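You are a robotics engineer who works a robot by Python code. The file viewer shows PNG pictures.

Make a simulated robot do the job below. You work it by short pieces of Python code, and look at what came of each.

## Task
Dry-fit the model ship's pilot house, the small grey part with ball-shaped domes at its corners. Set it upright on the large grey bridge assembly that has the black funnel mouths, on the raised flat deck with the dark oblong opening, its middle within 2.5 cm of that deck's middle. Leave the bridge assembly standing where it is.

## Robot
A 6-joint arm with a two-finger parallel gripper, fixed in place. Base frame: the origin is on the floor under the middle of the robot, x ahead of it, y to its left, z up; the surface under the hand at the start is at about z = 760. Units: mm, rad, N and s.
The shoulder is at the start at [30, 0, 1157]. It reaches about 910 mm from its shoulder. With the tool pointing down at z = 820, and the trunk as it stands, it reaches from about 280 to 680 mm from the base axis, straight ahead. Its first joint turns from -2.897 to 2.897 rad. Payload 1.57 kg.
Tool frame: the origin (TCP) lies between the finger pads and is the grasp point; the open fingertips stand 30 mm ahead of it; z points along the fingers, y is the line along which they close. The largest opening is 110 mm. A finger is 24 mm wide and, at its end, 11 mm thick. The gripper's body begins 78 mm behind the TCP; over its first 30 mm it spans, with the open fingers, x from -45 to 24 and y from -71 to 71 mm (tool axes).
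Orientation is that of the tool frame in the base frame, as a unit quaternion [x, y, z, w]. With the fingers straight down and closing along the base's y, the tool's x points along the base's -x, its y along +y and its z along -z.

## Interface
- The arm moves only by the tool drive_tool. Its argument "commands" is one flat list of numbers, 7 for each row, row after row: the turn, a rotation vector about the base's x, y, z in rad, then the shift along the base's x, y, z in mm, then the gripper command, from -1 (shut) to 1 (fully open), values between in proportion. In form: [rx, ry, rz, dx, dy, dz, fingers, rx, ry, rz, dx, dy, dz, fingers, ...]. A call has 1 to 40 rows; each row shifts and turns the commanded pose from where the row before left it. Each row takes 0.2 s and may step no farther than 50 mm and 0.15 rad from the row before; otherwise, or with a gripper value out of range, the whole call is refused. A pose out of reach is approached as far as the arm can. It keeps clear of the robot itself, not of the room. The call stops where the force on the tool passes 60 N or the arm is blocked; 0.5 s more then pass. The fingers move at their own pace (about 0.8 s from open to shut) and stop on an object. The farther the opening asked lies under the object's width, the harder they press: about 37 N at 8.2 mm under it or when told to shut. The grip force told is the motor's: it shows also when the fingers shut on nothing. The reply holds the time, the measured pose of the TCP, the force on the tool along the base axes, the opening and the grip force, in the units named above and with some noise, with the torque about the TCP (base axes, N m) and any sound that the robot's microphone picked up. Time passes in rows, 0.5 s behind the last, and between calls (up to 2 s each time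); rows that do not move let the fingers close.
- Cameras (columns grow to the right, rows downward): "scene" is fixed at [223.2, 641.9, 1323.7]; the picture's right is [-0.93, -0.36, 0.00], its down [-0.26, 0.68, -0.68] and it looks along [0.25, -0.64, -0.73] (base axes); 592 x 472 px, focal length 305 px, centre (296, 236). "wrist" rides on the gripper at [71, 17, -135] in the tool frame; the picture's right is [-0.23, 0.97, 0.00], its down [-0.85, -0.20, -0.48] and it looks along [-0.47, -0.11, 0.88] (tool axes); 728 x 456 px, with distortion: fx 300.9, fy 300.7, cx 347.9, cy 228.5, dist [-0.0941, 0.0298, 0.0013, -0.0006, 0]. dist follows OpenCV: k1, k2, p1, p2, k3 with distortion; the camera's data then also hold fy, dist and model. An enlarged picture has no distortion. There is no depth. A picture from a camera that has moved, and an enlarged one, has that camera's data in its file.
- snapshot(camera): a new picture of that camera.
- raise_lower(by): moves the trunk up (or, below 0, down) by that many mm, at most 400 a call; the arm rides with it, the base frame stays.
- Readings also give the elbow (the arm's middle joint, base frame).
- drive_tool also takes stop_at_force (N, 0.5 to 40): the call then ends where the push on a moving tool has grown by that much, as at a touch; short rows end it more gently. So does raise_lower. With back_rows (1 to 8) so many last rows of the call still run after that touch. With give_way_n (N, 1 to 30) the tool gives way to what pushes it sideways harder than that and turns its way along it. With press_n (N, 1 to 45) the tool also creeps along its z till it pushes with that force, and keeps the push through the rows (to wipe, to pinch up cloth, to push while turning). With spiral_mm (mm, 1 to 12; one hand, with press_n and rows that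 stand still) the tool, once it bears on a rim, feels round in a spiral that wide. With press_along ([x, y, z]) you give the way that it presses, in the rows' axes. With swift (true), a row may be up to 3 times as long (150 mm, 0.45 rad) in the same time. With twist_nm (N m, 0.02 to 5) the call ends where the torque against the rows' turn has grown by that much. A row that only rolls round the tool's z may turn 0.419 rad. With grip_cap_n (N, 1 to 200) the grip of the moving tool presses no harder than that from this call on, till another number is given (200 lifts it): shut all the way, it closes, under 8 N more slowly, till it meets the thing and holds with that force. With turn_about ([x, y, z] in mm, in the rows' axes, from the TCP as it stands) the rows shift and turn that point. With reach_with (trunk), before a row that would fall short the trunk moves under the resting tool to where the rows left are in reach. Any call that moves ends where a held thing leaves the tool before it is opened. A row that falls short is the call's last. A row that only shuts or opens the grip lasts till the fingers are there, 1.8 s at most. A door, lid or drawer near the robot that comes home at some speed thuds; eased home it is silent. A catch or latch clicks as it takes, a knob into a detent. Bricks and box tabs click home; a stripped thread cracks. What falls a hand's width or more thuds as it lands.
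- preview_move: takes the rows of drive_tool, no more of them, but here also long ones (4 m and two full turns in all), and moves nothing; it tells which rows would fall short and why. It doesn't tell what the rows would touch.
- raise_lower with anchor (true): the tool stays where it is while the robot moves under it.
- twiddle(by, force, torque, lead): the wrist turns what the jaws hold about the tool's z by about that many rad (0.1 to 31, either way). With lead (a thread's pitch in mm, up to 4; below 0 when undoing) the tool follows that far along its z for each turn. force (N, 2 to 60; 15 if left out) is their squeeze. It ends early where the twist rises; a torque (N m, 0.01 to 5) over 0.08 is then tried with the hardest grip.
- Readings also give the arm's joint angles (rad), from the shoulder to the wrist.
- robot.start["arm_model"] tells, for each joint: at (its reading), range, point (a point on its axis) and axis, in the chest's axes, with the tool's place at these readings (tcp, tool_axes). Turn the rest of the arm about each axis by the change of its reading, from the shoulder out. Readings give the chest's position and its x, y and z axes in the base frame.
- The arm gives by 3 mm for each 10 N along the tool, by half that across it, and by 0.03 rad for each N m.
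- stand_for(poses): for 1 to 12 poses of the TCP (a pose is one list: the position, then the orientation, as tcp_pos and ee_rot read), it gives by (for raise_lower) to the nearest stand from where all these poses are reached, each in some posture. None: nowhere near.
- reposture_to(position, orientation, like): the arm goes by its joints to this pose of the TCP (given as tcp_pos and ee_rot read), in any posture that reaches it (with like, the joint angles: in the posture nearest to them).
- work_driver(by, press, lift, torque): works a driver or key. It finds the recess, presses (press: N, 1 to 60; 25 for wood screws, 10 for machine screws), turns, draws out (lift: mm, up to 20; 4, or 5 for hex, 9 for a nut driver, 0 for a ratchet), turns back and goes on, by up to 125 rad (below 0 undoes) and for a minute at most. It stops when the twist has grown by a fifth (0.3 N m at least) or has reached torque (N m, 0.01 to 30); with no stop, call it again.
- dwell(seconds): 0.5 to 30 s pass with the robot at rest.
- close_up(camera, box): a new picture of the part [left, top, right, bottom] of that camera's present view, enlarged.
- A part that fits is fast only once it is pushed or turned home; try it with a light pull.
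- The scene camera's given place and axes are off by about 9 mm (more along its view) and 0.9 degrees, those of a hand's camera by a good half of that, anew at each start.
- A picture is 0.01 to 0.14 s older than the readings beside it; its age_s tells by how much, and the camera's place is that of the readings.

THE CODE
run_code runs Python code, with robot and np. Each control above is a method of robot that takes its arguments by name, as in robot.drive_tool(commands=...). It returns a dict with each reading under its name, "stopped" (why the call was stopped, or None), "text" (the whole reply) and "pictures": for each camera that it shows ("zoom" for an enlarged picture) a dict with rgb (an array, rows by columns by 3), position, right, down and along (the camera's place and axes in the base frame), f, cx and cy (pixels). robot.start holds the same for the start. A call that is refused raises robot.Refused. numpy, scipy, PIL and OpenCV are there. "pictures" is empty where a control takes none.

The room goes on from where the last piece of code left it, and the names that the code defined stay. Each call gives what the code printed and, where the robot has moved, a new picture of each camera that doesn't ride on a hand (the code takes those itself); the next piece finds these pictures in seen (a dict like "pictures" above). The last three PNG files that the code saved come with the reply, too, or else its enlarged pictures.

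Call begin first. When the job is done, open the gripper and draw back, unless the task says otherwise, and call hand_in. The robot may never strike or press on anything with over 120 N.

Request:
begin()

```text
The code runs in /workdir/runs/start0.
time: 0.0
tcp_pos: [527.9, 120.9, 987.9]
ee_rot: [0.0, 1.0, 0.0, 0.0]
wrist_force: [-0.3, -0.5, -0.2]
ft_torque: [-0.03, 0.02, -0.01]
width: 110.1
finger_force: 0.1
joint angles: [-0.237, 0.677, 0.0, 1.573, -0.279, 1.044, -0.044]
elbow: [264.6, 57.6, 1403.3]
trunk travel left (down, up): [-150.0, 440.0]
chest position: [-0.2, 0.8, 1155.4]
chest axes: [[1.0, -0.0002, 0.0], [0.0002, 1.0, 0.0], [0.0, 0.0, 1.0]]
at 0 s; pictures: scene
```

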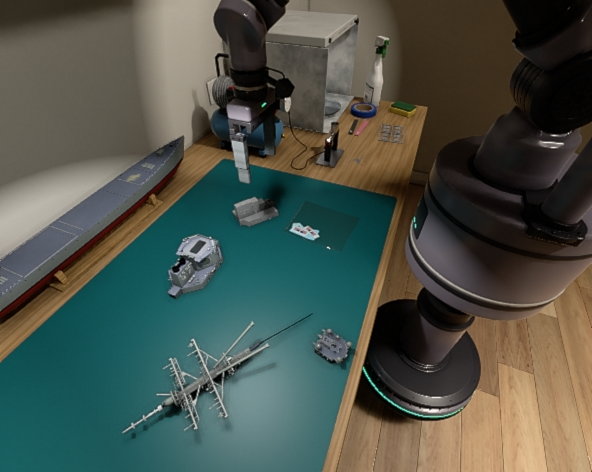

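```python
from PIL import Image
import json
print({k:v for k,v in robot.start.items() if k not in ('pictures','text')})
def save(p,name,s=1):
    im=Image.fromarray(np.asarray(p['rgb']).astype(np.uint8))
    if s!=1: im=im.resize((int(im.width*s),int(im.height*s)),Image.LANCZOS)
    im.save(name)
def cd(p): return {k:v for k,v in p.items() if k!='rgb'}
a=robot.close_up(camera='scene',box=[150,220,250,310]); save(a['pictures']['zoom'],'a.png'); print(cd(a['pictures']['zoom']))
b=robot.close_up(camera='scene',box=[295,315,375,380]); save(b['pictures']['zoom'],'b.png')
w=robot.snapshot(camera='wrist'); print(w['pictures'].keys()); save(w['pictures']['wrist'],'w.png',1.5); print(cd(w['pictures']['wrist']))
```

```text
{'stopped': None, 'time': 0.0, 'tcp_pos': [527.9, 120.9, 987.9], 'ee_rot': [0.0, 1.0, 0.0, 0.0], 'wrist_force': [-0.3, -0.5, -0.2], 'ft_torque': [-0.03, 0.02, -0.01], 'width': 110.1, 'finger_force': 0.1, 'joint angles': [-0.237, 0.677, 0.0, 1.573, -0.279, 1.044, -0.044], 'elbow': [264.6, 57.6, 1403.3], 'trunk travel left (down, up)': [-150.0, 440.0], 'chest position': [-0.2, 0.8, 1155.4], 'chest axes': [[1.0, -0.0002, 0.0], [0.0002, 1.0, 0.0], [0.0, 0.0, 1.0]], 'arm_model': {'at': [-0.23702, 0.67632, 0.0, 1.57219, -0.27995, 1.04406, -0.04294], 'range': [[-2.86234, 2.86234], [-1.46608, 2.05949], [0.0, 0.0], [0.03491, 2.56563], [-2.86234, 2.86234], [-2.86234, 2.86234], [-3.00197, 3.00197]], 'point': [[30.0, 0.0, -161.9], [30.0, 0.0, 0.0], [92.7, 15.1, 80.3], [266.5, 57.1, 244.8], [365.5, 81.0, 209.6], [528.6, 120.4, 74.6], [528.6, 120.4, 4.6]], 'axis': [[0.0, 0.0, -1.0], [-0.2348, 0.972, 0.0], [0.0, 0.0, 0.0], [-0.2348, 0.972, 0.0], [0.7571, 0.1829, -0.6271], [0.0374, 0.8652, -0.5001], [0.0, 0.0001, -1.0]], 'slides': [False, False, False, False, False, False, False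], 'tcp': [528.6, 120.5, -168.5], 'tool_axes': [[-1.0, 0.0003, 0.0], [0.0003, 1.0, 0.0001], [0.0, 0.0001, -1.0]]}}
{'position': array([ 223.2,  641.9, 1323.7]), 'right': array([-0.9328, -0.3604,  0.    ]), 'down': array([-0.263 ,  0.6807, -0.6837]), 'along': array([ 0.2464, -0.6378, -0.7298]), 'f': 1599.6, 'cx': 799.5, 'cy': 83.9, 'age_s': 0.067}
dict_keys(['wrist'])
{'position': array([ 457.3,  137.1, 1123.5]), 'right': array([0.2256, 0.9742, 0.0015]), 'down': array([ 0.8552, -0.1987,  0.4786]), 'along': array([ 0.4667, -0.1067, -0.878 ]), 'f': 300.9, 'cx': 347.9, 'cy': 228.5, 'fy': 300.7, 'dist': array([-0.0941,  0.0298,  0.0013, -0.0006,  0.    ]), 'model': 'radial', 'age_s': 0.022}
at 0 s; pictures: a.png, b.png, w.png
```

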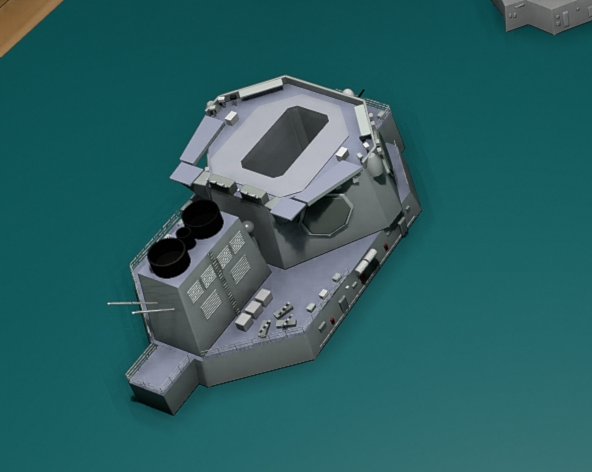

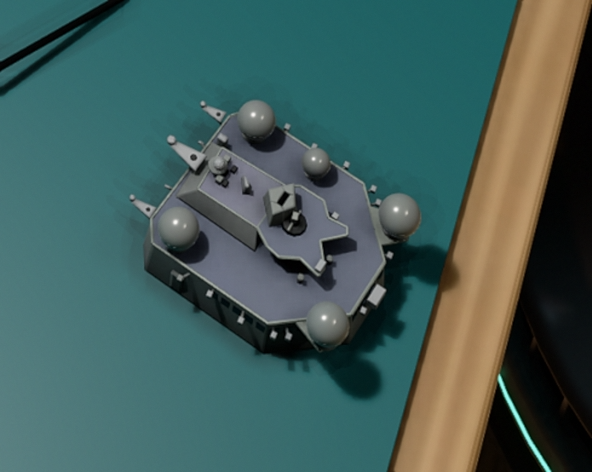

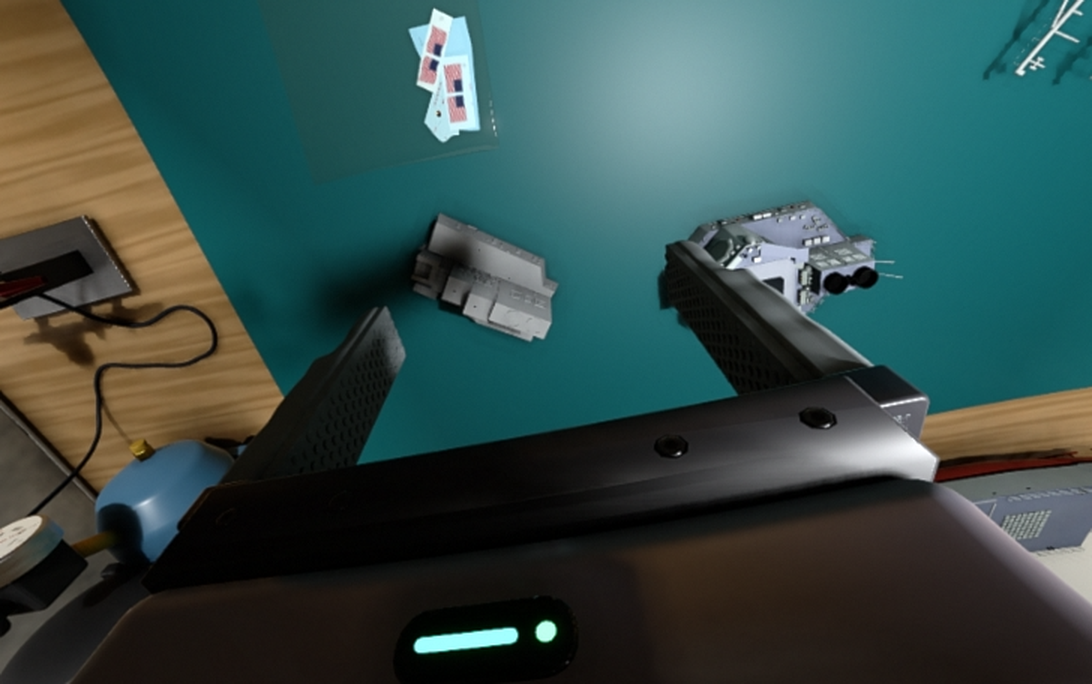

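```python
import cv2
from scipy.spatial.transform import Rotation as R
def ray(p,u,v):
    if 'dist' in p and p['dist'] is not None:
        K=np.array([[p['f'],0,p['cx']],[0,p.get('fy',p['f']),p['cy']],[0,0,1]],float)
        x,y=cv2.undistortPoints(np.array([[[u,v]]],float),K,np.array(p['dist'],float))[0,0]
    else:
        x=(u-p['cx'])/p['f'];y=(v-p['cy'])/p['f']
    d=np.array(p['along'])+x*np.array(p['right'])+y*np.array(p['down'])
    return np.array(p['position'],float),d/np.linalg.norm(d)
def onz(p,u,v,z):
    o,d=ray(p,u,v); return o+d*(z-o[2])/d[2]
def tri(obs):
    A=np.zeros((3,3));B=np.zeros(3);rs=[]
    for p,u,v in obs:
        o,d=ray(p,u,v);M=np.eye(3)-np.outer(d,d);A+=M;B+=M@o;rs.append((o,M))
    X=np.linalg.solve(A,B)
    return X.round(1),[round(float(np.linalg.norm(M@(X-o))),1) for o,M in rs]
def proj(p,X):
    d=np.array(X,float)-p['position']; c=np.array([d@p['right'],d@p['down'],d@p['along']])
    if 'dist' in p:
        K=np.array([[p['f'],0,p['cx']],[0,p.get('fy',p['f']),p['cy']],[0,0,1]],float)
        return cv2.projectPoints(c[None],np.zeros(3),np.zeros(3),K,np.array(p['dist'],float))[0][0,0]
    return np.array([p['cx']+p['f']*c[0]/c[2],p['cy']+p['f']*c[1]/c[2]])
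A0=a['pictures']['zoom'];B0=b['pictures']['zoom'];W0=w['pictures']['wrist']
for n,(u,v) in dict(d1=(256,119),d2=(399,214),d3=(327,324),d4=(178,228),mid=(280,225)).items(): print(n,onz(B0,u,v,790).round(1))
print(tri([(A0,168,255),(W0,864/1.5,276/1.5)]),tri([(A0,202,215),(W0,836/1.5,283/1.5)]))
for z in (810,830,850): print(onz(A0,285,141,z))
print(onz(A0,172,414,760),onz(A0,421,210,760))
```

```text
d1 [258.1 379.2 790. ]
d2 [217.8 390.4 790. ]
d3 [227.2 423.  790. ]
d4 [267.8 413.5 790. ]
mid [244.5 403.7 790. ]
(array([616.5, 366.7, 804.4]), [11.4, 11.4]) (array([616.6, 344.3, 804.7]), [12.1, 12.1])
[588.98568236 302.99039951 810.        ]
[574.74446444 316.18524477 830.        ]
[560.50324651 329.38009003 850.        ]
[584.40807915 411.50607582 760.        ] [544.27896516 283.07836439 760.        ]
at 0 s; pictures: none, as the robot has not moved
```

```python
state={'r':robot.start,'g':1.0}
def pose():
    r=state['r']; return np.array(r['tcp_pos'],float),R.from_quat(r['ee_rot'])
def Rdown(yaw): return R.from_euler('z',yaw,degrees=True)*R.from_quat([0,1,0,0])
def rows(P,Q=None,g=None,step=30,astep=0.1):
    p,q=pose(); Q=q if Q is None else Q; g=state['g'] if g is None else g
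    d=np.array(P,float)-p; rv=(Q*q.inv()).as_rotvec()
    n=int(max(1,np.ceil(np.linalg.norm(d)/step),np.ceil(np.linalg.norm(rv)/astep)))
    return [float(x) for x in list(rv/n)+list(d/n)+[g]]*n
def rep(r):
    print({k:r.get(k) for k in ('stopped','time','tcp_pos','ee_rot','wrist_force','ft_torque','width','finger_force','joint angles')})
def go(P,Q=None,g=None,step=30,astep=0.1,**kw):
    c=rows(P,Q,g,step,astep)
    if g is not None: state['g']=g
    r=robot.drive_tool(commands=c,**kw); state['r']=r; rep(r); return r
def snap(name=None,s=1.5):
    r=robot.snapshot(camera='wrist'); p=r['pictures']['wrist']
    if name: save(p,name,s)
    return p
def zoom(box,name=None,cam='wrist',s=1):
    r=robot.close_up(camera=cam,box=[int(x) for x in box]); p=r['pictures']['zoom']
    if name: save(p,name,s)
    return p
print(robot.preview_move(commands=rows([590,300,990],Rdown(0)))['text'])
r=go([590,300,990],Rdown(0)); print(r['text'])
W1=snap('w.png')
```

```text
every row is in reach
{'stopped': None, 'time': 1.9, 'tcp_pos': [587.3, 298.7, 988.1], 'ee_rot': [0.0, 1.0, -0.001, -0.001], 'wrist_force': [0.8, 0.0, -0.3], 'ft_torque': [0.03, -0.02, 0.02], 'width': 110.1, 'finger_force': 0.1, 'joint angles': [-0.492, 1.077, 0.0, 0.785, -0.447, 1.525, 0.047]}
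time: 1.9
tcp_pos: [587.3, 298.7, 988.1]
ee_rot: [0.0, 1.0, -0.001, -0.001]
wrist_force: [0.8, 0.0, -0.3]
ft_torque: [0.03, -0.02, 0.02]
width: 110.1
finger_force: 0.1
joint angles: [-0.492, 1.077, 0.0, 0.785, -0.447, 1.525, 0.047]
elbow: [312.6, 148.2, 1287.0]
joints allow a turn about the tool's z of: [2.967, -2.967]
trunk travel left (down, up): [-150.0, 440.0]
chest position: [-0.3, 0.5, 1155.4]
chest axes: [[1.0, 0.0, 0.0001], [0.0, 1.0, 0.0003], [-0.0001, -0.0003, 1.0]]
at 2 s; pictures: scene, w.png
```

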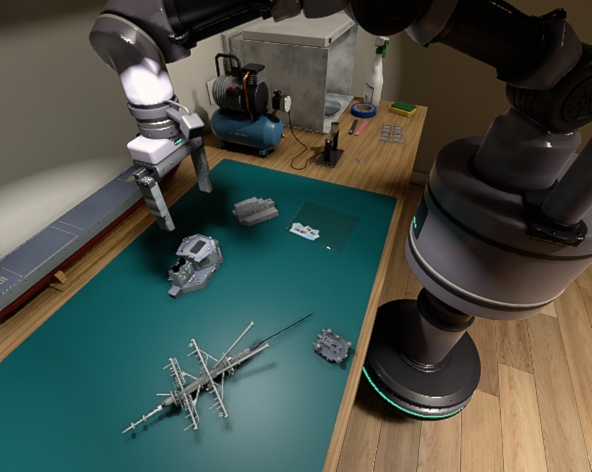

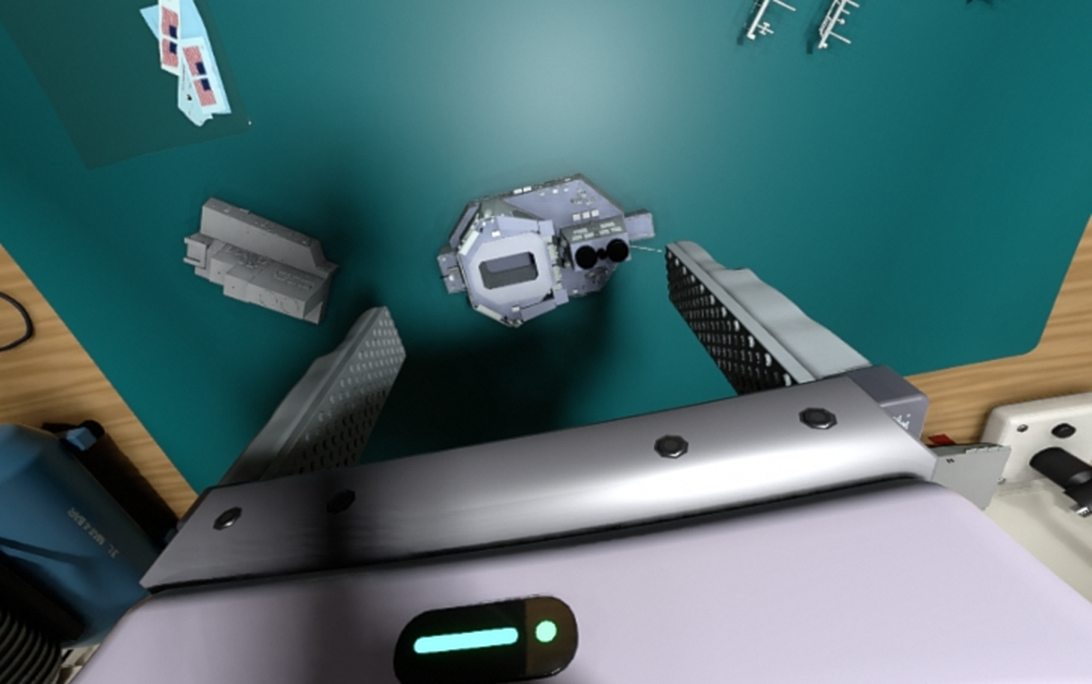

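```python
def zoomat(X,half,name=None,s=1):
    p=snap(); u,v=proj(p,X); h=half*456/728
    u=np.clip(u,half,728-half); v=np.clip(v,h,456-h)
    return zoom([u-half,v-h,u+half,v+h],name,s=s)
Z1=zoom([270,105,470,230],'z1.png'); print(cd(Z1))
go([600,260,920],Rdown(0)); robot.dwell(seconds=0.5)
W2=snap(); Z2=zoomat([590,315,810],125,'z2.png'); 
go([560,370,920],Rdown(0)); robot.dwell(seconds=0.5)
W3=snap(); Z3=zoomat([590,315,810],125,'z3.png'); 
```

```text
{'position': array([ 516.4,  314.5, 1124.3]), 'right': array([ 0.2287,  0.9735, -0.0028]), 'down': array([ 0.8556, -0.1996,  0.4776]), 'along': array([ 0.4644, -0.1115, -0.8785]), 'f': 1056.0, 'cx': 282.3, 'cy': 448.2, 'age_s': 0.021}
{'stopped': None, 'time': 3.0, 'tcp_pos': [602.4, 260.3, 922.2], 'ee_rot': [0.0, 1.0, 0.0, -0.001], 'wrist_force': [-0.2, -0.3, 0.1], 'ft_torque': [0.01, -0.02, -0.01], 'width': 110.1, 'finger_force': 0.0, 'joint angles': [-0.428, 1.143, 0.0, 0.867, -0.375, 1.337, 0.051]}
{'stopped': None, 'time': 4.7, 'tcp_pos': [559.5, 369.7, 919.2], 'ee_rot': [0.001, 1.0, -0.001, 0.0], 'wrist_force': [0.5, -0.8, 0.5], 'ft_torque': [0.02, 0.01, 0.03], 'width': 110.1, 'finger_force': 0.0, 'joint angles': [-0.609, 1.236, 0.0, 0.684, -0.421, 1.452, 0.194]}
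at 5 s; pictures: scene, z1.png, z2.png, z3.png
```

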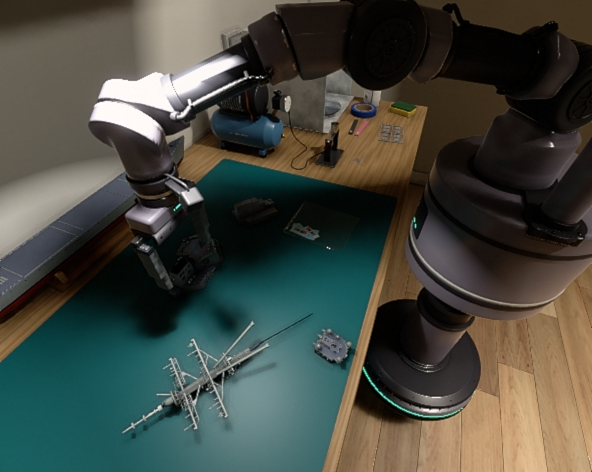

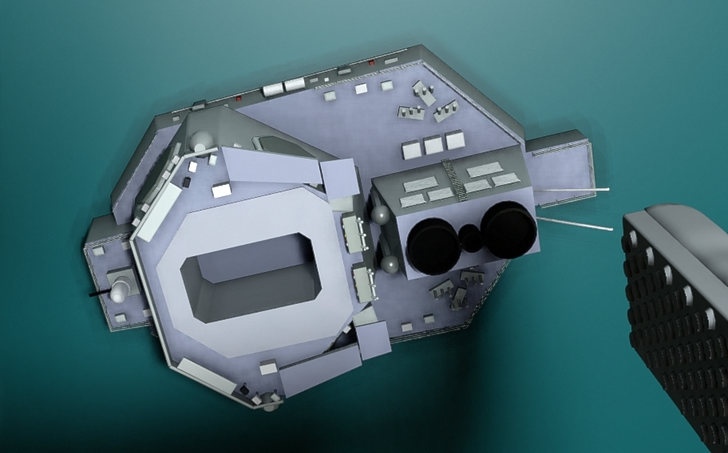

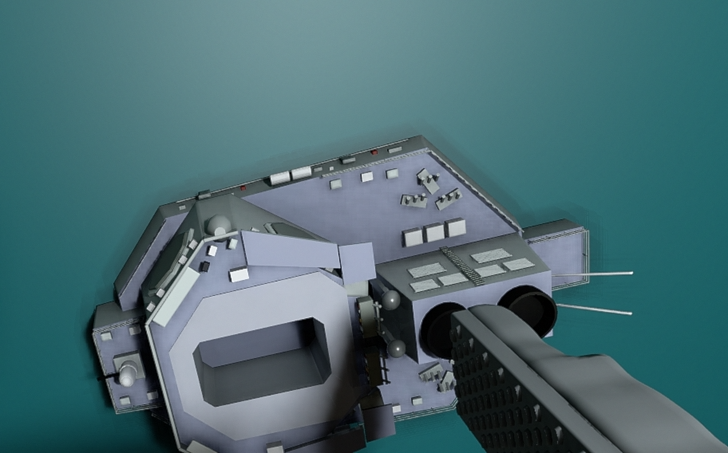

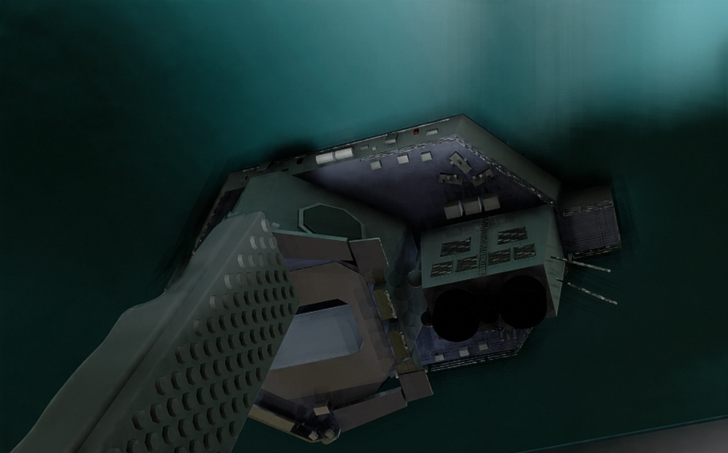

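```python
o1=[(299,232),(311,239),(321,289),(314,300),(205,323),(194,317),(180,268),(188,257)]
o2=[(312,317),(323,324),(331,372),(324,384),(215,406),(204,400),(192,353),(200,341)]
o3=[(338,298),(350,305),(363,341),(357,352)]
for i in range(8):
    ob=[(Z1,*o1[i]),(Z2,*o2[i])]+([(Z3,*o3[i])] if i<4 else [])
    print(tri(ob))
print('ant',tri([(Z1,608,189),(Z2,632,273),(Z3,610,270)]),tri([(Z1,612,229),(Z2,631,313),(Z3,617,303)]))
print('box',tri([(Z1,268,367),(Z2,275,449),(Z3,321,410)]))
print('base corner',tri([(Z1,420,44),(Z2,420,135),(Z3,462,114)]))
print('funnel',tri([(Z1,511,232),(Z2,528,313),(Z3,522,303)]))
print(cd(Z2),cd(Z3))
go([590,330,980],Rdown(0)); robot.dwell(seconds=0.5)
```

```text
(array([608.5, 298. , 816.2]), [1.0, 0.8, 0.4])
(array([611.5, 301. , 816.5]), [0.9, 0.7, 0.3])
(array([627.1, 300.8, 815.9]), [1.3, 1.2, 1.0])
(array([629.8, 298. , 817.6]), [1.2, 1.1, 0.8])
(array([623.9, 265. , 832.6]), [0.5, 0.5])
(array([621.7, 262.2, 831.7]), [0.5, 0.5])
(array([606.7, 262.1, 831. ]), [0.2, 0.2])
(array([604.3, 265. , 829.7]), [0.4, 0.4])
ant (array([613. , 386.6, 826.8]), [1.2, 0.8, 0.6]) (array([624.8, 386.6, 827. ]), [1.1, 0.8, 0.5])
box (array([647.2, 279.3, 820.9]), [1.0, 0.8, 0.3])
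base corner (array([572.5, 346.6, 765.2]), [1.1, 0.7, 0.4])
funnel (array([618.4, 357.9, 826.9]), [1.3, 0.8, 0.7])
{'position': array([ 531.5,  278.9, 1056.8]), 'right': array([ 2.270e-01,  9.739e-01, -8.000e-04]), 'down': array([ 0.8556, -0.1991,  0.478 ]), 'along': array([ 0.4653, -0.1091, -0.8784]), 'f': 811.9, 'cx': 189.1, 'cy': 492.6, 'age_s': 0.023} {'position': array([ 488.1,  386.3, 1054.1]), 'right': array([2.280e-01, 9.736e-01, 5.000e-04]), 'down': array([ 0.8543, -0.2003,  0.4797]), 'along': array([ 0.4672, -0.109 , -0.8775]), 'f': 836.8, 'cx': 516.4, 'cy': 279.8, 'age_s': 0.022}
{'stopped': None, 'time': 6.2, 'tcp_pos': [592.3, 332.0, 979.1], 'ee_rot': [0.0, 1.0, 0.003, 0.0], 'wrist_force': [0.1, 0.6, -0.1], 'ft_torque': [0.03, 0.01, -0.03], 'width': 110.1, 'finger_force': 0.1, 'joint angles': [-0.532, 1.204, 0.0, 0.553, -0.494, 1.653, 0.035]}
at 7 s; pictures: scene
```

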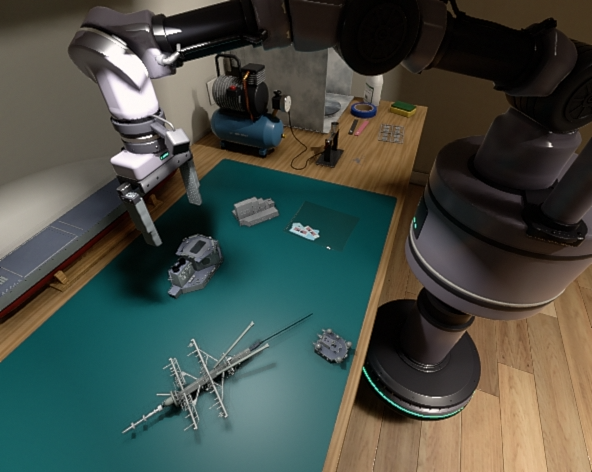

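```python
r=robot.dwell(seconds=0.5); state['r']=r; rep(r)
S=robot.snapshot(camera='scene')['pictures']['scene']
p,q=pose()
from PIL import ImageDraw
def mark(pic,pts,name,s=1,col='red'):
    im=Image.fromarray(np.asarray(pic['rgb']).astype(np.uint8)); im=im.resize((int(im.width*s),int(im.height*s)),Image.LANCZOS); d=ImageDraw.Draw(im)
    for X in pts:
        u,v=(proj(pic,X)+0.5)*s-0.5; d.ellipse([u-2,v-2,u+2,v+2],outline=col,fill=col)
    im.save(name)
tips=[p+q.apply([x,y,30]) for x in (-12,12) for y in (-55,55,-66,66)]
ZS=zoom([120,170,240,300],cam='scene'); mark(ZS,tips+[[620,281,818],[618,358,827]],'a.png',1.5)
W4=snap(); mark(W4,tips+[[620,281,818],[618,358,827]],'w.png',1.5)
```

```text
{'stopped': None, 'time': 7.2, 'tcp_pos': [591.9, 332.0, 979.3], 'ee_rot': [0.0, 1.0, 0.003, 0.0], 'wrist_force': [-0.4, 0.0, 1.1], 'ft_torque': [-0.02, 0.04, -0.03], 'width': 110.1, 'finger_force': 0.1, 'joint angles': [-0.534, 1.204, 0.0, 0.55, -0.497, 1.655, 0.035]}
at 7 s; pictures: scene, a.png, w.png
```

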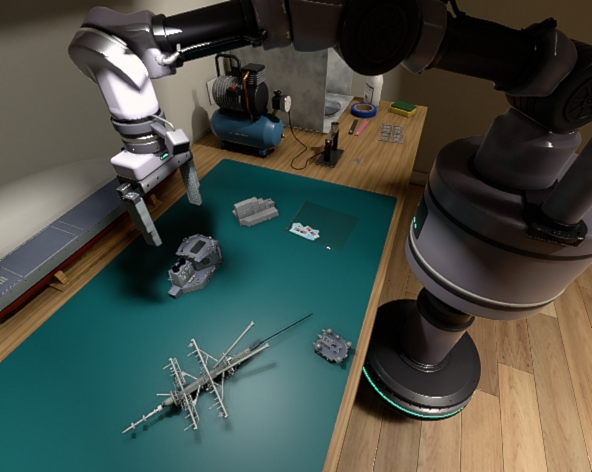

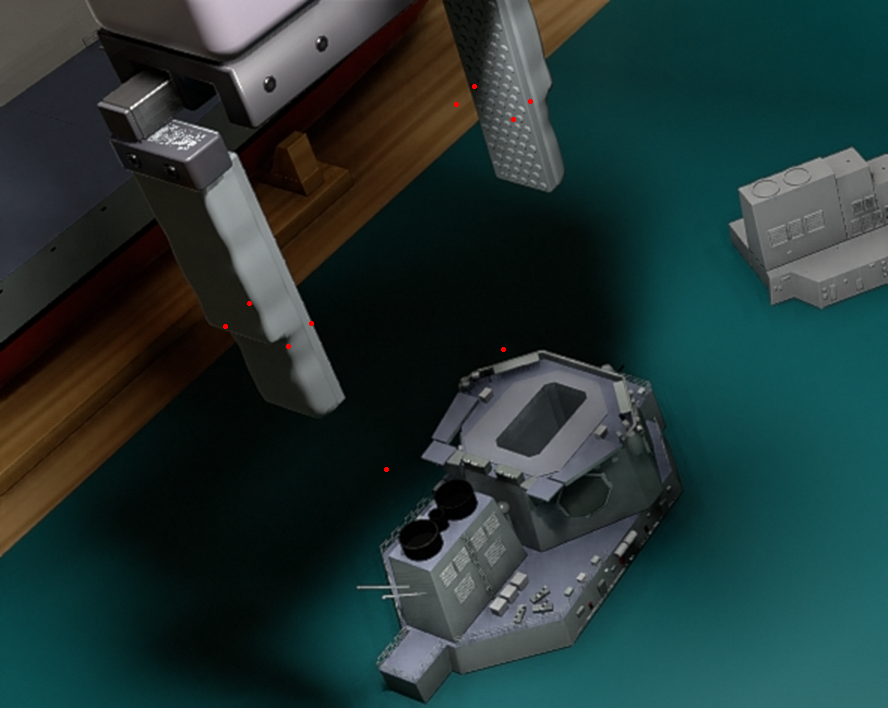

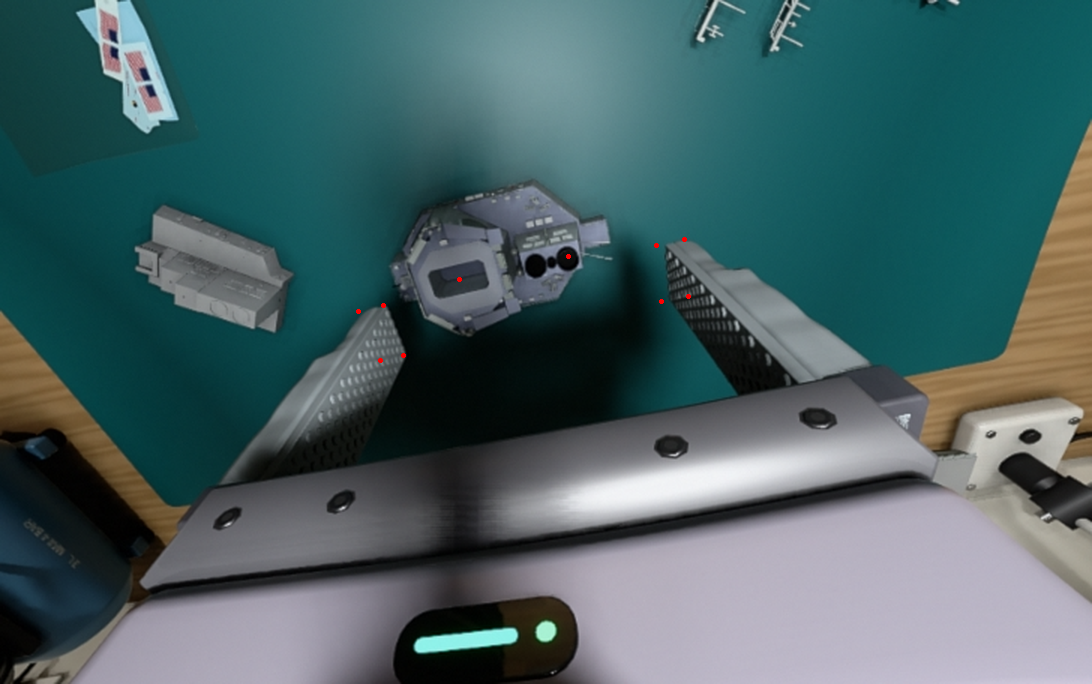

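```python
views=[]
def reg(Z): 
    r=robot.dwell(seconds=0.5); state['r']=r
print(robot.preview_move(commands=rows([610,290,930],Rdown(90)))['text'])
go([610,290,930],Rdown(90),astep=0.14); reg(0)
W5=snap('w.png'); Z5=zoomat([618,305,810],125,'z1.png',1.5)
```

```text
every row is in reach
{'stopped': None, 'time': 9.9, 'tcp_pos': [608.3, 290.0, 932.2], 'ee_rot': [0.71, -0.704, -0.001, 0.0], 'wrist_force': [0.3, 0.4, -0.1], 'ft_torque': [-0.02, 0.0, -0.01], 'width': 110.1, 'finger_force': 0.2, 'joint angles': [-0.463, 1.225, 0.0, 0.663, -0.431, 1.491, -1.546]}
at 10 s; pictures: scene, w.png, z1.png
```

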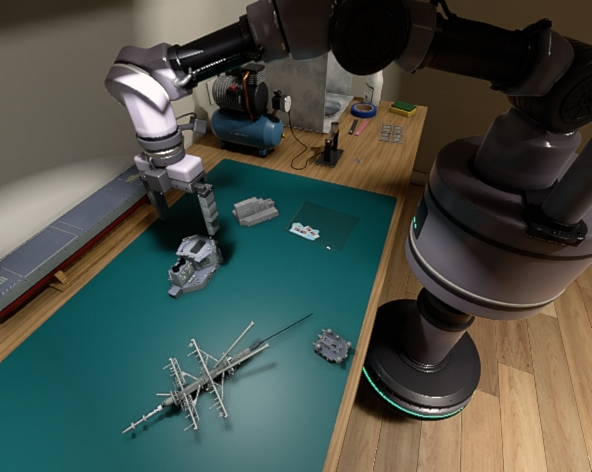

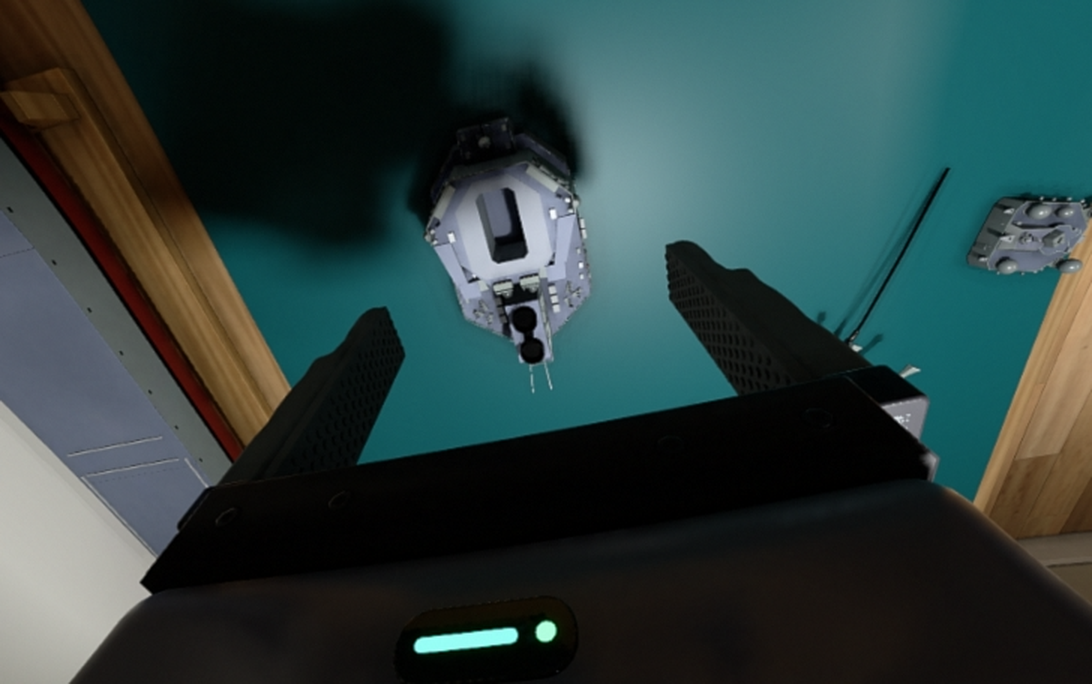

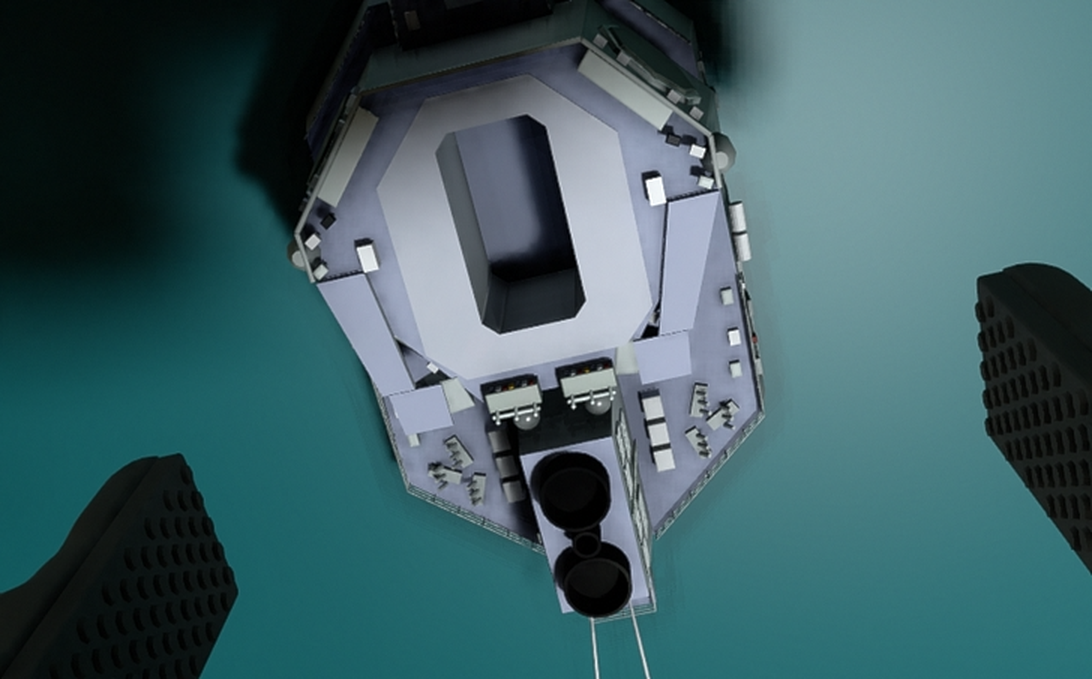

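```python
o5=[(585,300),(575,318),(501,334),(482,323),(436,152),(446,134),(527,114),(545,126)]
for i in range(8):
    ob=[(Z1,*o1[i]),(Z2,*o2[i]),(Z5,o5[i][0]/1.5,o5[i][1]/1.5)]+([(Z3,*o3[i])] if i<4 else [])
    print(tri(ob))
print('outline',[onz(Z5,u/1.5,v/1.5,818).round(1) for u,v in [(427,99),(528,74),(617,131),(653,305),(631,341),(460,379),(423,355),(377,188)]])
go([450,330,980],Rdown(40),astep=0.14)
print(robot.preview_move(commands=rows([265,385,900],Rdown(-15)))['text'])
go([265,385,930],Rdown(-15),astep=0.14); reg(0)
W6=snap('w.png'); Z6=zoomat([260,385,780],80,'z1.png',1.5)
```

```text
(array([609.1, 297.1, 813.2]), [0.6, 2.0, 2.3, 0.4])
(array([612. , 300.2, 813.7]), [0.5, 1.8, 2.4, 0.7])
(array([627.7, 300. , 813.5]), [1.2, 2.2, 2.3, 0.2])
(array([630.8, 297. , 814.1]), [0.8, 2.4, 2.5, 0.1])
(array([630.9, 261.9, 812.7]), [0.9, 2.2, 2.3])
(array([628.1, 259. , 812.8]), [0.9, 2.1, 2.2])
(array([612. , 258.9, 812.2]), [0.7, 1.9, 2.1])
(array([609.3, 262.1, 811.2]), [0.9, 2.0, 2.2])
outline [array([627.8, 249.6, 818. ]), array([608.4, 249.6, 818. ]), array([594.5, 263.2, 818. ]), array([594.4, 297.7, 818. ]), array([600.2, 304.1, 818. ]), array([636.3, 304.1, 818. ]), array([642.3, 297.4, 818. ]), array([641.6, 263.1, 818. ])]
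{'stopped': None, 'time': 12.2, 'tcp_pos': [452.7, 329.0, 978.2], 'ee_rot': [-0.342, 0.94, -0.001, 0.006], 'wrist_force': [-0.2, -0.2, 0.3], 'ft_torque': [0.06, 0.04, -0.03], 'width': 110.1, 'finger_force': 0.1, 'joint angles': [-0.665, 0.745, 0.0, 1.477, -0.295, 1.065, -0.314]}
every row is in reach
{'stopped': None, 'time': 14.0, 'tcp_pos': [262.8, 384.7, 932.2], 'ee_rot': [0.133, 0.991, 0.002, 0.0], 'wrist_force': [0.0, -0.1, -0.9], 'ft_torque': [-0.02, 0.01, -0.02], 'width': 110.1, 'finger_force': 0.0, 'joint angles': [-1.026, 0.639, 0.0, 1.88, -0.183, 0.719, 1.105]}
at 14 s; pictures: scene, w.png, z1.png
```

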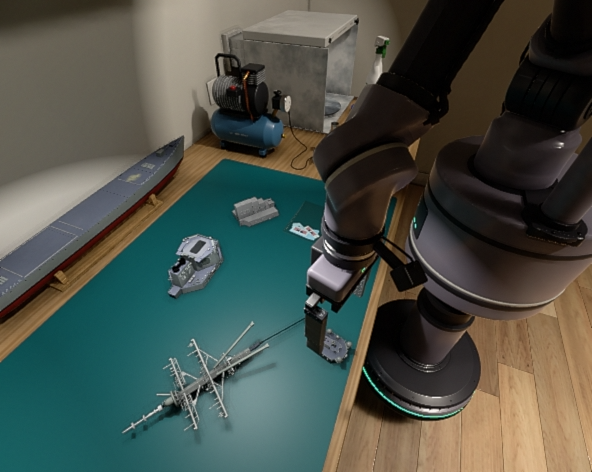

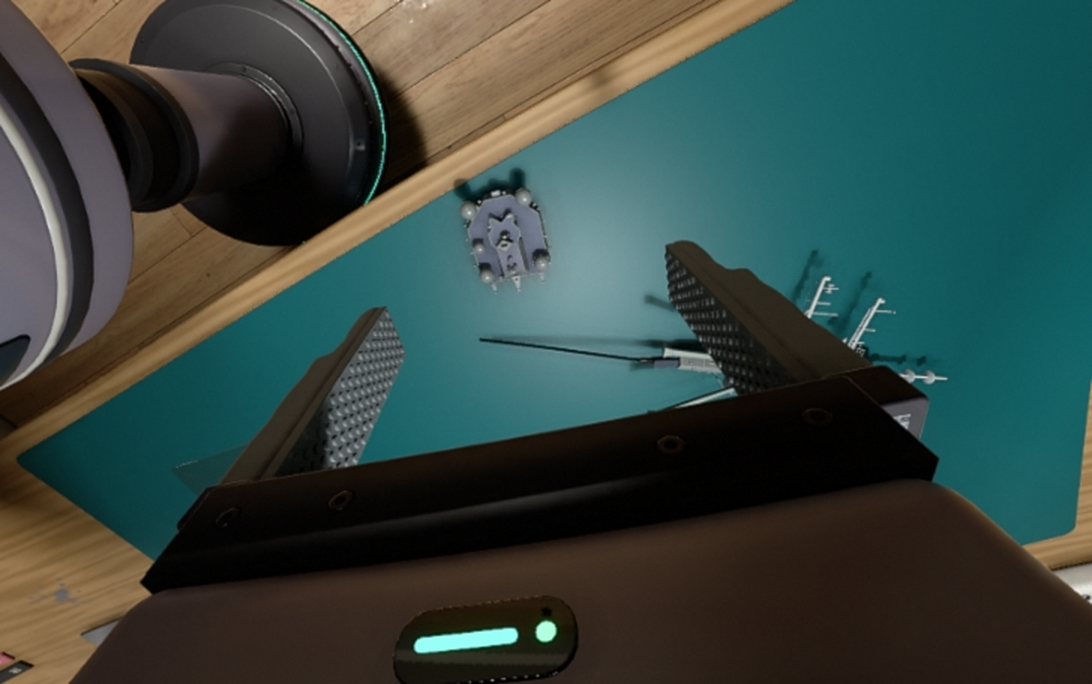

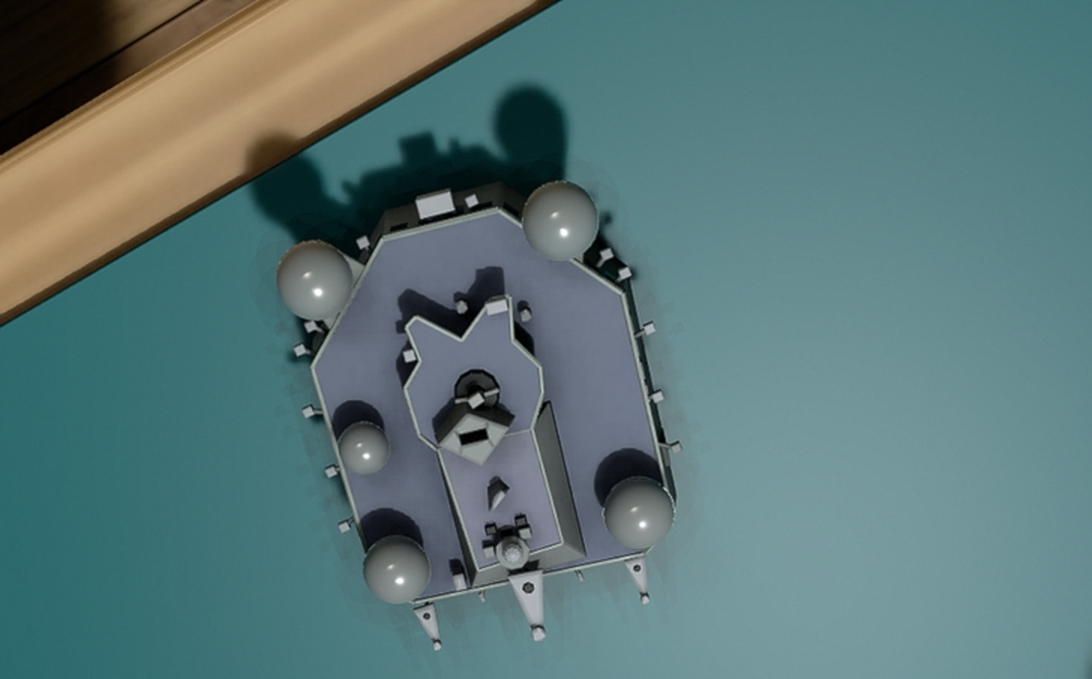

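```python
go([215,400,870],Rdown(-15)); reg(0)
W7=snap(); Z7=zoomat([252,385,780],90,'z1.png',1.5)
go([255,345,870],Rdown(75),astep=0.14); reg(0)
W8=snap(); Z8=zoomat([252,385,780],90,'z2.png',1.5)
```

```text
{'stopped': None, 'time': 15.4, 'tcp_pos': [216.7, 397.3, 869.0], 'ee_rot': [0.126, 0.992, -0.001, -0.001], 'wrist_force': [-0.1, -0.6, -0.1], 'ft_torque': [0.01, -0.01, -0.02], 'width': 110.1, 'finger_force': 0.1, 'joint angles': [-1.134, 0.771, 0.0, 1.902, -0.141, 0.545, 1.251]}
{'stopped': None, 'time': 18.8, 'tcp_pos': [255.1, 347.4, 871.5], 'ee_rot': [-0.607, 0.795, -0.002, -0.003], 'wrist_force': [0.4, -0.5, 0.1], 'ft_torque': [-0.06, -0.03, 0.0], 'width': 110.1, 'finger_force': 0.0, 'joint angles': [-0.997, 0.728, 0.0, 2.004, -0.126, 0.482, -0.426]}
at 19 s; pictures: scene, z1.png, z2.png
```

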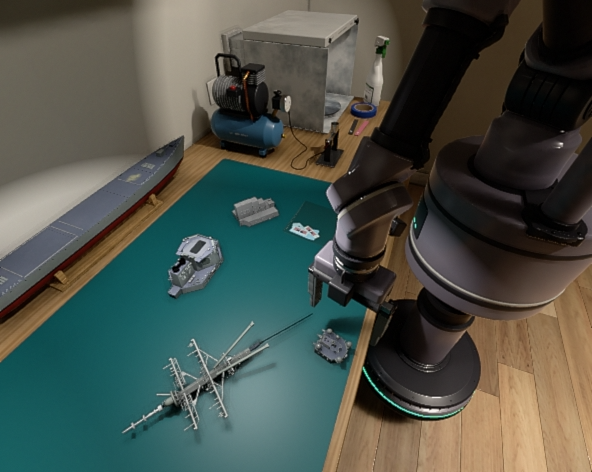

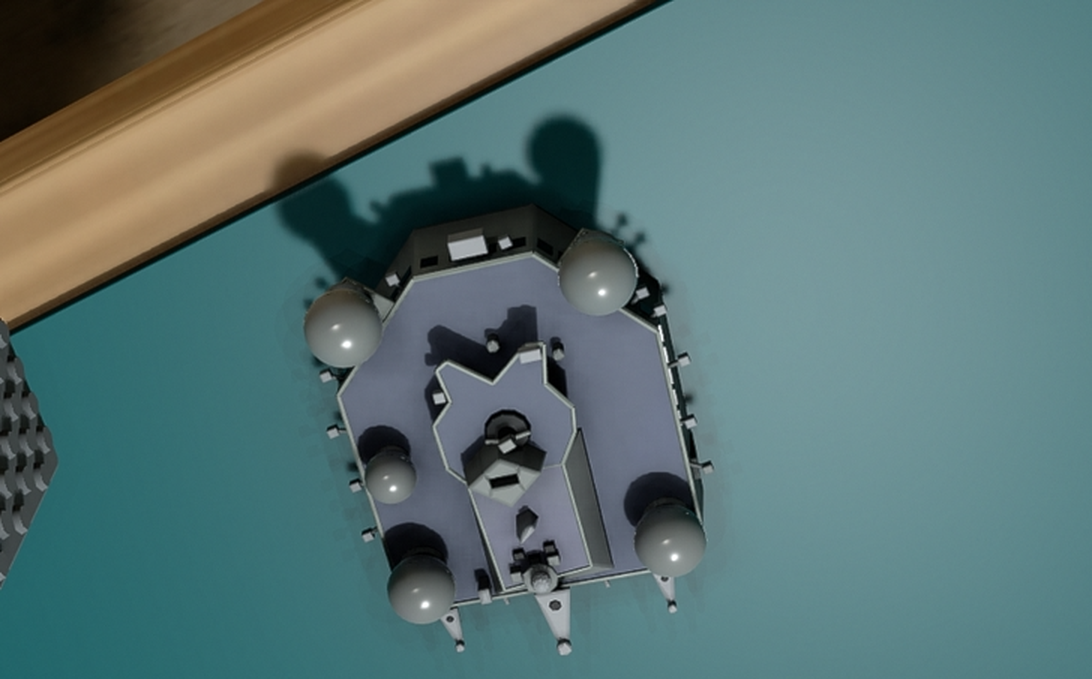

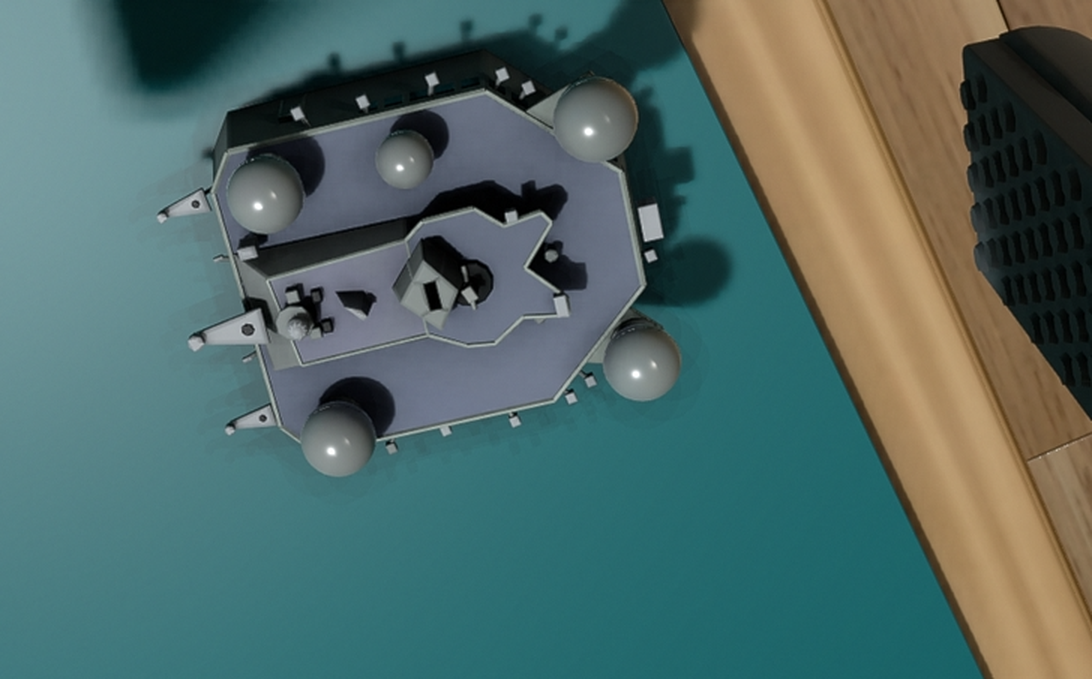

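```python
from scipy.optimize import least_squares
def s15(u,v): return ((u+0.5)/1.5-0.5,(v+0.5)/1.5-0.5)
names=['FL','FR','RL','RR','sm','c1','c2','c3','c4','tipC','tipL','tipR','radar']
p6=[(314,279),(561,220),(396,569),(639,513),(364,447),(383,237),(499,208),(624,293),(313,366),(538,633),(437,645),(645,597),(473,437)]
p7=[(343,328),(598,275),(421,589),(670,540),(391,477),(413,278),(532,252),(659,330),(339,396),(564,647),(460,647),(672,606),(504,482)]
p8=[(595,119),(642,362),(265,195),(339,438),(404,159),(622,169),(644,287),(556,402),(486,89),(195,343),(162,217),(230,430),(433,296)]
T={}
for i,n in enumerate(names): T[n]=[(Z6,*s15(*p6[i])),(Z7,*s15(*p7[i])),(Z8,*s15(*p8[i]))]
T['b1']=[(Z6,*s15(386,210)),(Z7,*s15(414,230))]
T['b2']=[(Z6,*s15(502,183)),(Z7,*s15(533,204))]
for i in range(8): T['o%d'%i]=[(Z1,*o1[i]),(Z2,*o2[i]),(Z5,*s15(*o5[i]))]+([(Z3,*o3[i])] if i<4 else [])
T['ant1']=[(Z1,608,189),(Z2,632,273),(Z3,610,270)];T['ant2']=[(Z1,612,229),(Z2,631,313),(Z3,617,303)]
T['bc']=[(Z1,420,44),(Z2,420,135),(Z3,462,114)]
T['box']=[(Z1,268,367),(Z2,275,449),(Z3,321,410),(Z5,*s15(367,258))]
T['box2']=[(Z1,221,190),(Z2,238,273),(Z5,*s15(655,190))]
def corr(p,c):
    M=np.array([p['right'],p['down'],p['along']],float).T
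    U,_,Vt=np.linalg.svd(M); M=U@Vt
    M2=M@R.from_rotvec(c[:3]).as_matrix()
    q=dict(p); q['right'],q['down'],q['along']=M2.T; q['position']=np.array(p['position'])+M@c[3:6]
    return q
def tri2(obs):
    A=np.zeros((3,3));B=np.zeros(3);rs=[]
    for p,u,v in obs:
        o,d=ray(p,u,v);M=np.eye(3)-np.outer(d,d);A+=M;B+=M@o;rs.append((o,M))
    X=np.linalg.solve(A,B); return X,np.concatenate([M@(X-o) for o,M in rs])
def res(c):
    out=[tri2([(corr(p,c),u,v) for p,u,v in ob])[1]/1.2 for ob in T.values()]
    return np.concatenate(out+[c[:3]/0.009,c[3:]/4])
sol=least_squares(res,np.zeros(6),x_scale=[.01]*3+[4]*3); C=sol.x; print(np.degrees(C[:3]),C[3:],np.sum(res(np.zeros(6))**2),np.sum(sol.fun**2))
for n,ob in T.items(): print(n,tri(ob),tri([(corr(p,C),u,v) for p,u,v in ob]))
p,q=pose(); tips=[p+q.apply([x,y,30]) for x in (-12,12) for y in (-55,55,-66,66)]
ZT=zoom([220,130,500,305]); mark(corr(ZT,C),tips,'a.png',1.5)
```

```text
[0.37928106 0.82469489 0.07886482] [-6.53766839  3.35917856  1.3198621 ] 214.2891798720193 22.706565111603865
FL (array([234.5, 360.2, 780.3]), [1.1, 2.1, 3.2]) (array([235.5, 358.3, 783.6]), [0.1, 0.3, 0.4])
FR (array([243.8, 395. , 780.4]), [1.2, 2.0, 3.2]) (array([244.5, 392.5, 783.7]), [0.3, 0.2, 0.5])
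RL (array([277.5, 348.7, 780.1]), [1.0, 2.0, 3.0]) (array([277.9, 347. , 783.2]), [0.2, 0.2, 0.4])
RR (array([286.9, 385.4, 780.2]), [1.2, 2.0, 3.2]) (array([287.1, 383.2, 783.4]), [0.5, 0.3, 0.8])
sm (array([259.2, 353.7, 778.4]), [1.1, 2.1, 3.2]) (array([259.8, 351.9, 781.6]), [0.2, 0.3, 0.4])
c1 (array([234.8, 370.7, 773.6]), [1.3, 2.1, 3.4]) (array([235.7, 368.6, 777. ]), [0.3, 0.4, 0.7])
c2 (array([239.1, 387.5, 774.2]), [1.2, 1.8, 3.1]) (array([239.9, 385.2, 777.6]), [0.3, 0.1, 0.4])
c3 (array([258. , 397.9, 774.4]), [1.3, 1.9, 3.2]) (array([258.6, 395.5, 777.6]), [0.5, 0.2, 0.7])
c4 (array([246. , 352. , 773.5]), [1.2, 2.3, 3.5]) (array([246.9, 350.3, 776.7]), [0.3, 0.5, 0.7])
tipC (array([297. , 362.8, 779.9]), [1.0, 1.9, 2.9]) (array([297.1, 361. , 783.1]), [0.3, 0.2, 0.5])
tipL (array([293.2, 346.5, 773.9]), [1.1, 2.1, 3.2]) (array([293.4, 345. , 777.1]), [0.3, 0.4, 0.7])
tipR (array([301.7, 379.4, 774.1]), [1.0, 1.9, 2.9]) (array([301.7, 377.3, 777.3]), [0.3, 0.3, 0.6])
radar (array([263.7, 370. , 786. ]), [1.1, 2.0, 3.2]) (array([264.2, 367.9, 789.2]), [0.2, 0.2, 0.4])
b1 (array([234.4, 372. , 762.4]), [0.2, 0.2]) (array([234.6, 369.1, 763.2]), [0.1, 0.1])
b2 (array([239.4, 388.9, 761. ]), [0.2, 0.2]) (array([239.5, 386. , 761.9]), [0.1, 0.1])
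o0 (array([609.1, 297.1, 813.1]), [0.6, 2.0, 2.4, 0.4]) (array([610.3, 295.3, 814.9]), [0.5, 0.4, 0.7, 0.5])
o1 (array([612. , 300.2, 813.6]), [0.5, 1.8, 2.4, 0.7]) (array([613.1, 298.4, 815.5]), [0.5, 0.3, 0.6, 0.2])
o2 (array([627.7, 300. , 813.4]), [1.2, 2.2, 2.3, 0.2]) (array([628.7, 298.3, 815.2]), [0.9, 0.6, 0.6, 1.2])
o3 (array([630.8, 297. , 814. ]), [0.8, 2.5, 2.5, 0.2]) (array([631.8, 295.3, 815.8]), [0.6, 0.9, 0.5, 1.0])
o4 (array([631. , 261.9, 812.5]), [0.9, 2.2, 2.3]) (array([631.9, 260.6, 815.5]), [0.7, 0.5, 0.5])
o5 (array([628.2, 259. , 812.6]), [0.9, 2.1, 2.2]) (array([629.2, 257.8, 815.6]), [0.6, 0.4, 0.6])
o6 (array([612.1, 258.9, 812.1]), [0.7, 1.9, 2.1]) (array([613.3, 257.6, 815. ]), [0.6, 0.2, 0.7])
o7 (array([609.3, 262.1, 811. ]), [0.9, 2.0, 2.2]) (array([610.6, 260.7, 813.9]), [0.5, 0.4, 0.6])
ant1 (array([613. , 386.6, 826.8]), [1.2, 0.8, 0.6]) (array([613.6, 383.6, 828.1]), [0.7, 0.6, 0.6])
ant2 (array([624.8, 386.6, 827. ]), [1.1, 0.8, 0.5]) (array([625.4, 383.8, 828.2]), [0.6, 0.5, 0.5])
bc (array([572.5, 346.6, 765.2]), [1.1, 0.7, 0.4]) (array([573.2, 344.4, 766. ]), [0.5, 0.3, 0.2])
box (array([649. , 278. , 816.7]), [0.4, 2.2, 0.7, 2.2]) (array([649.8, 276.5, 818.3]), [0.6, 0.6, 0.5, 0.9])
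box2 (array([590.8, 277.8, 814.5]), [1.0, 1.9, 1.9]) (array([592.2, 276.2, 817.5]), [0.7, 0.6, 0.9])
at 19 s; pictures: a.png
```

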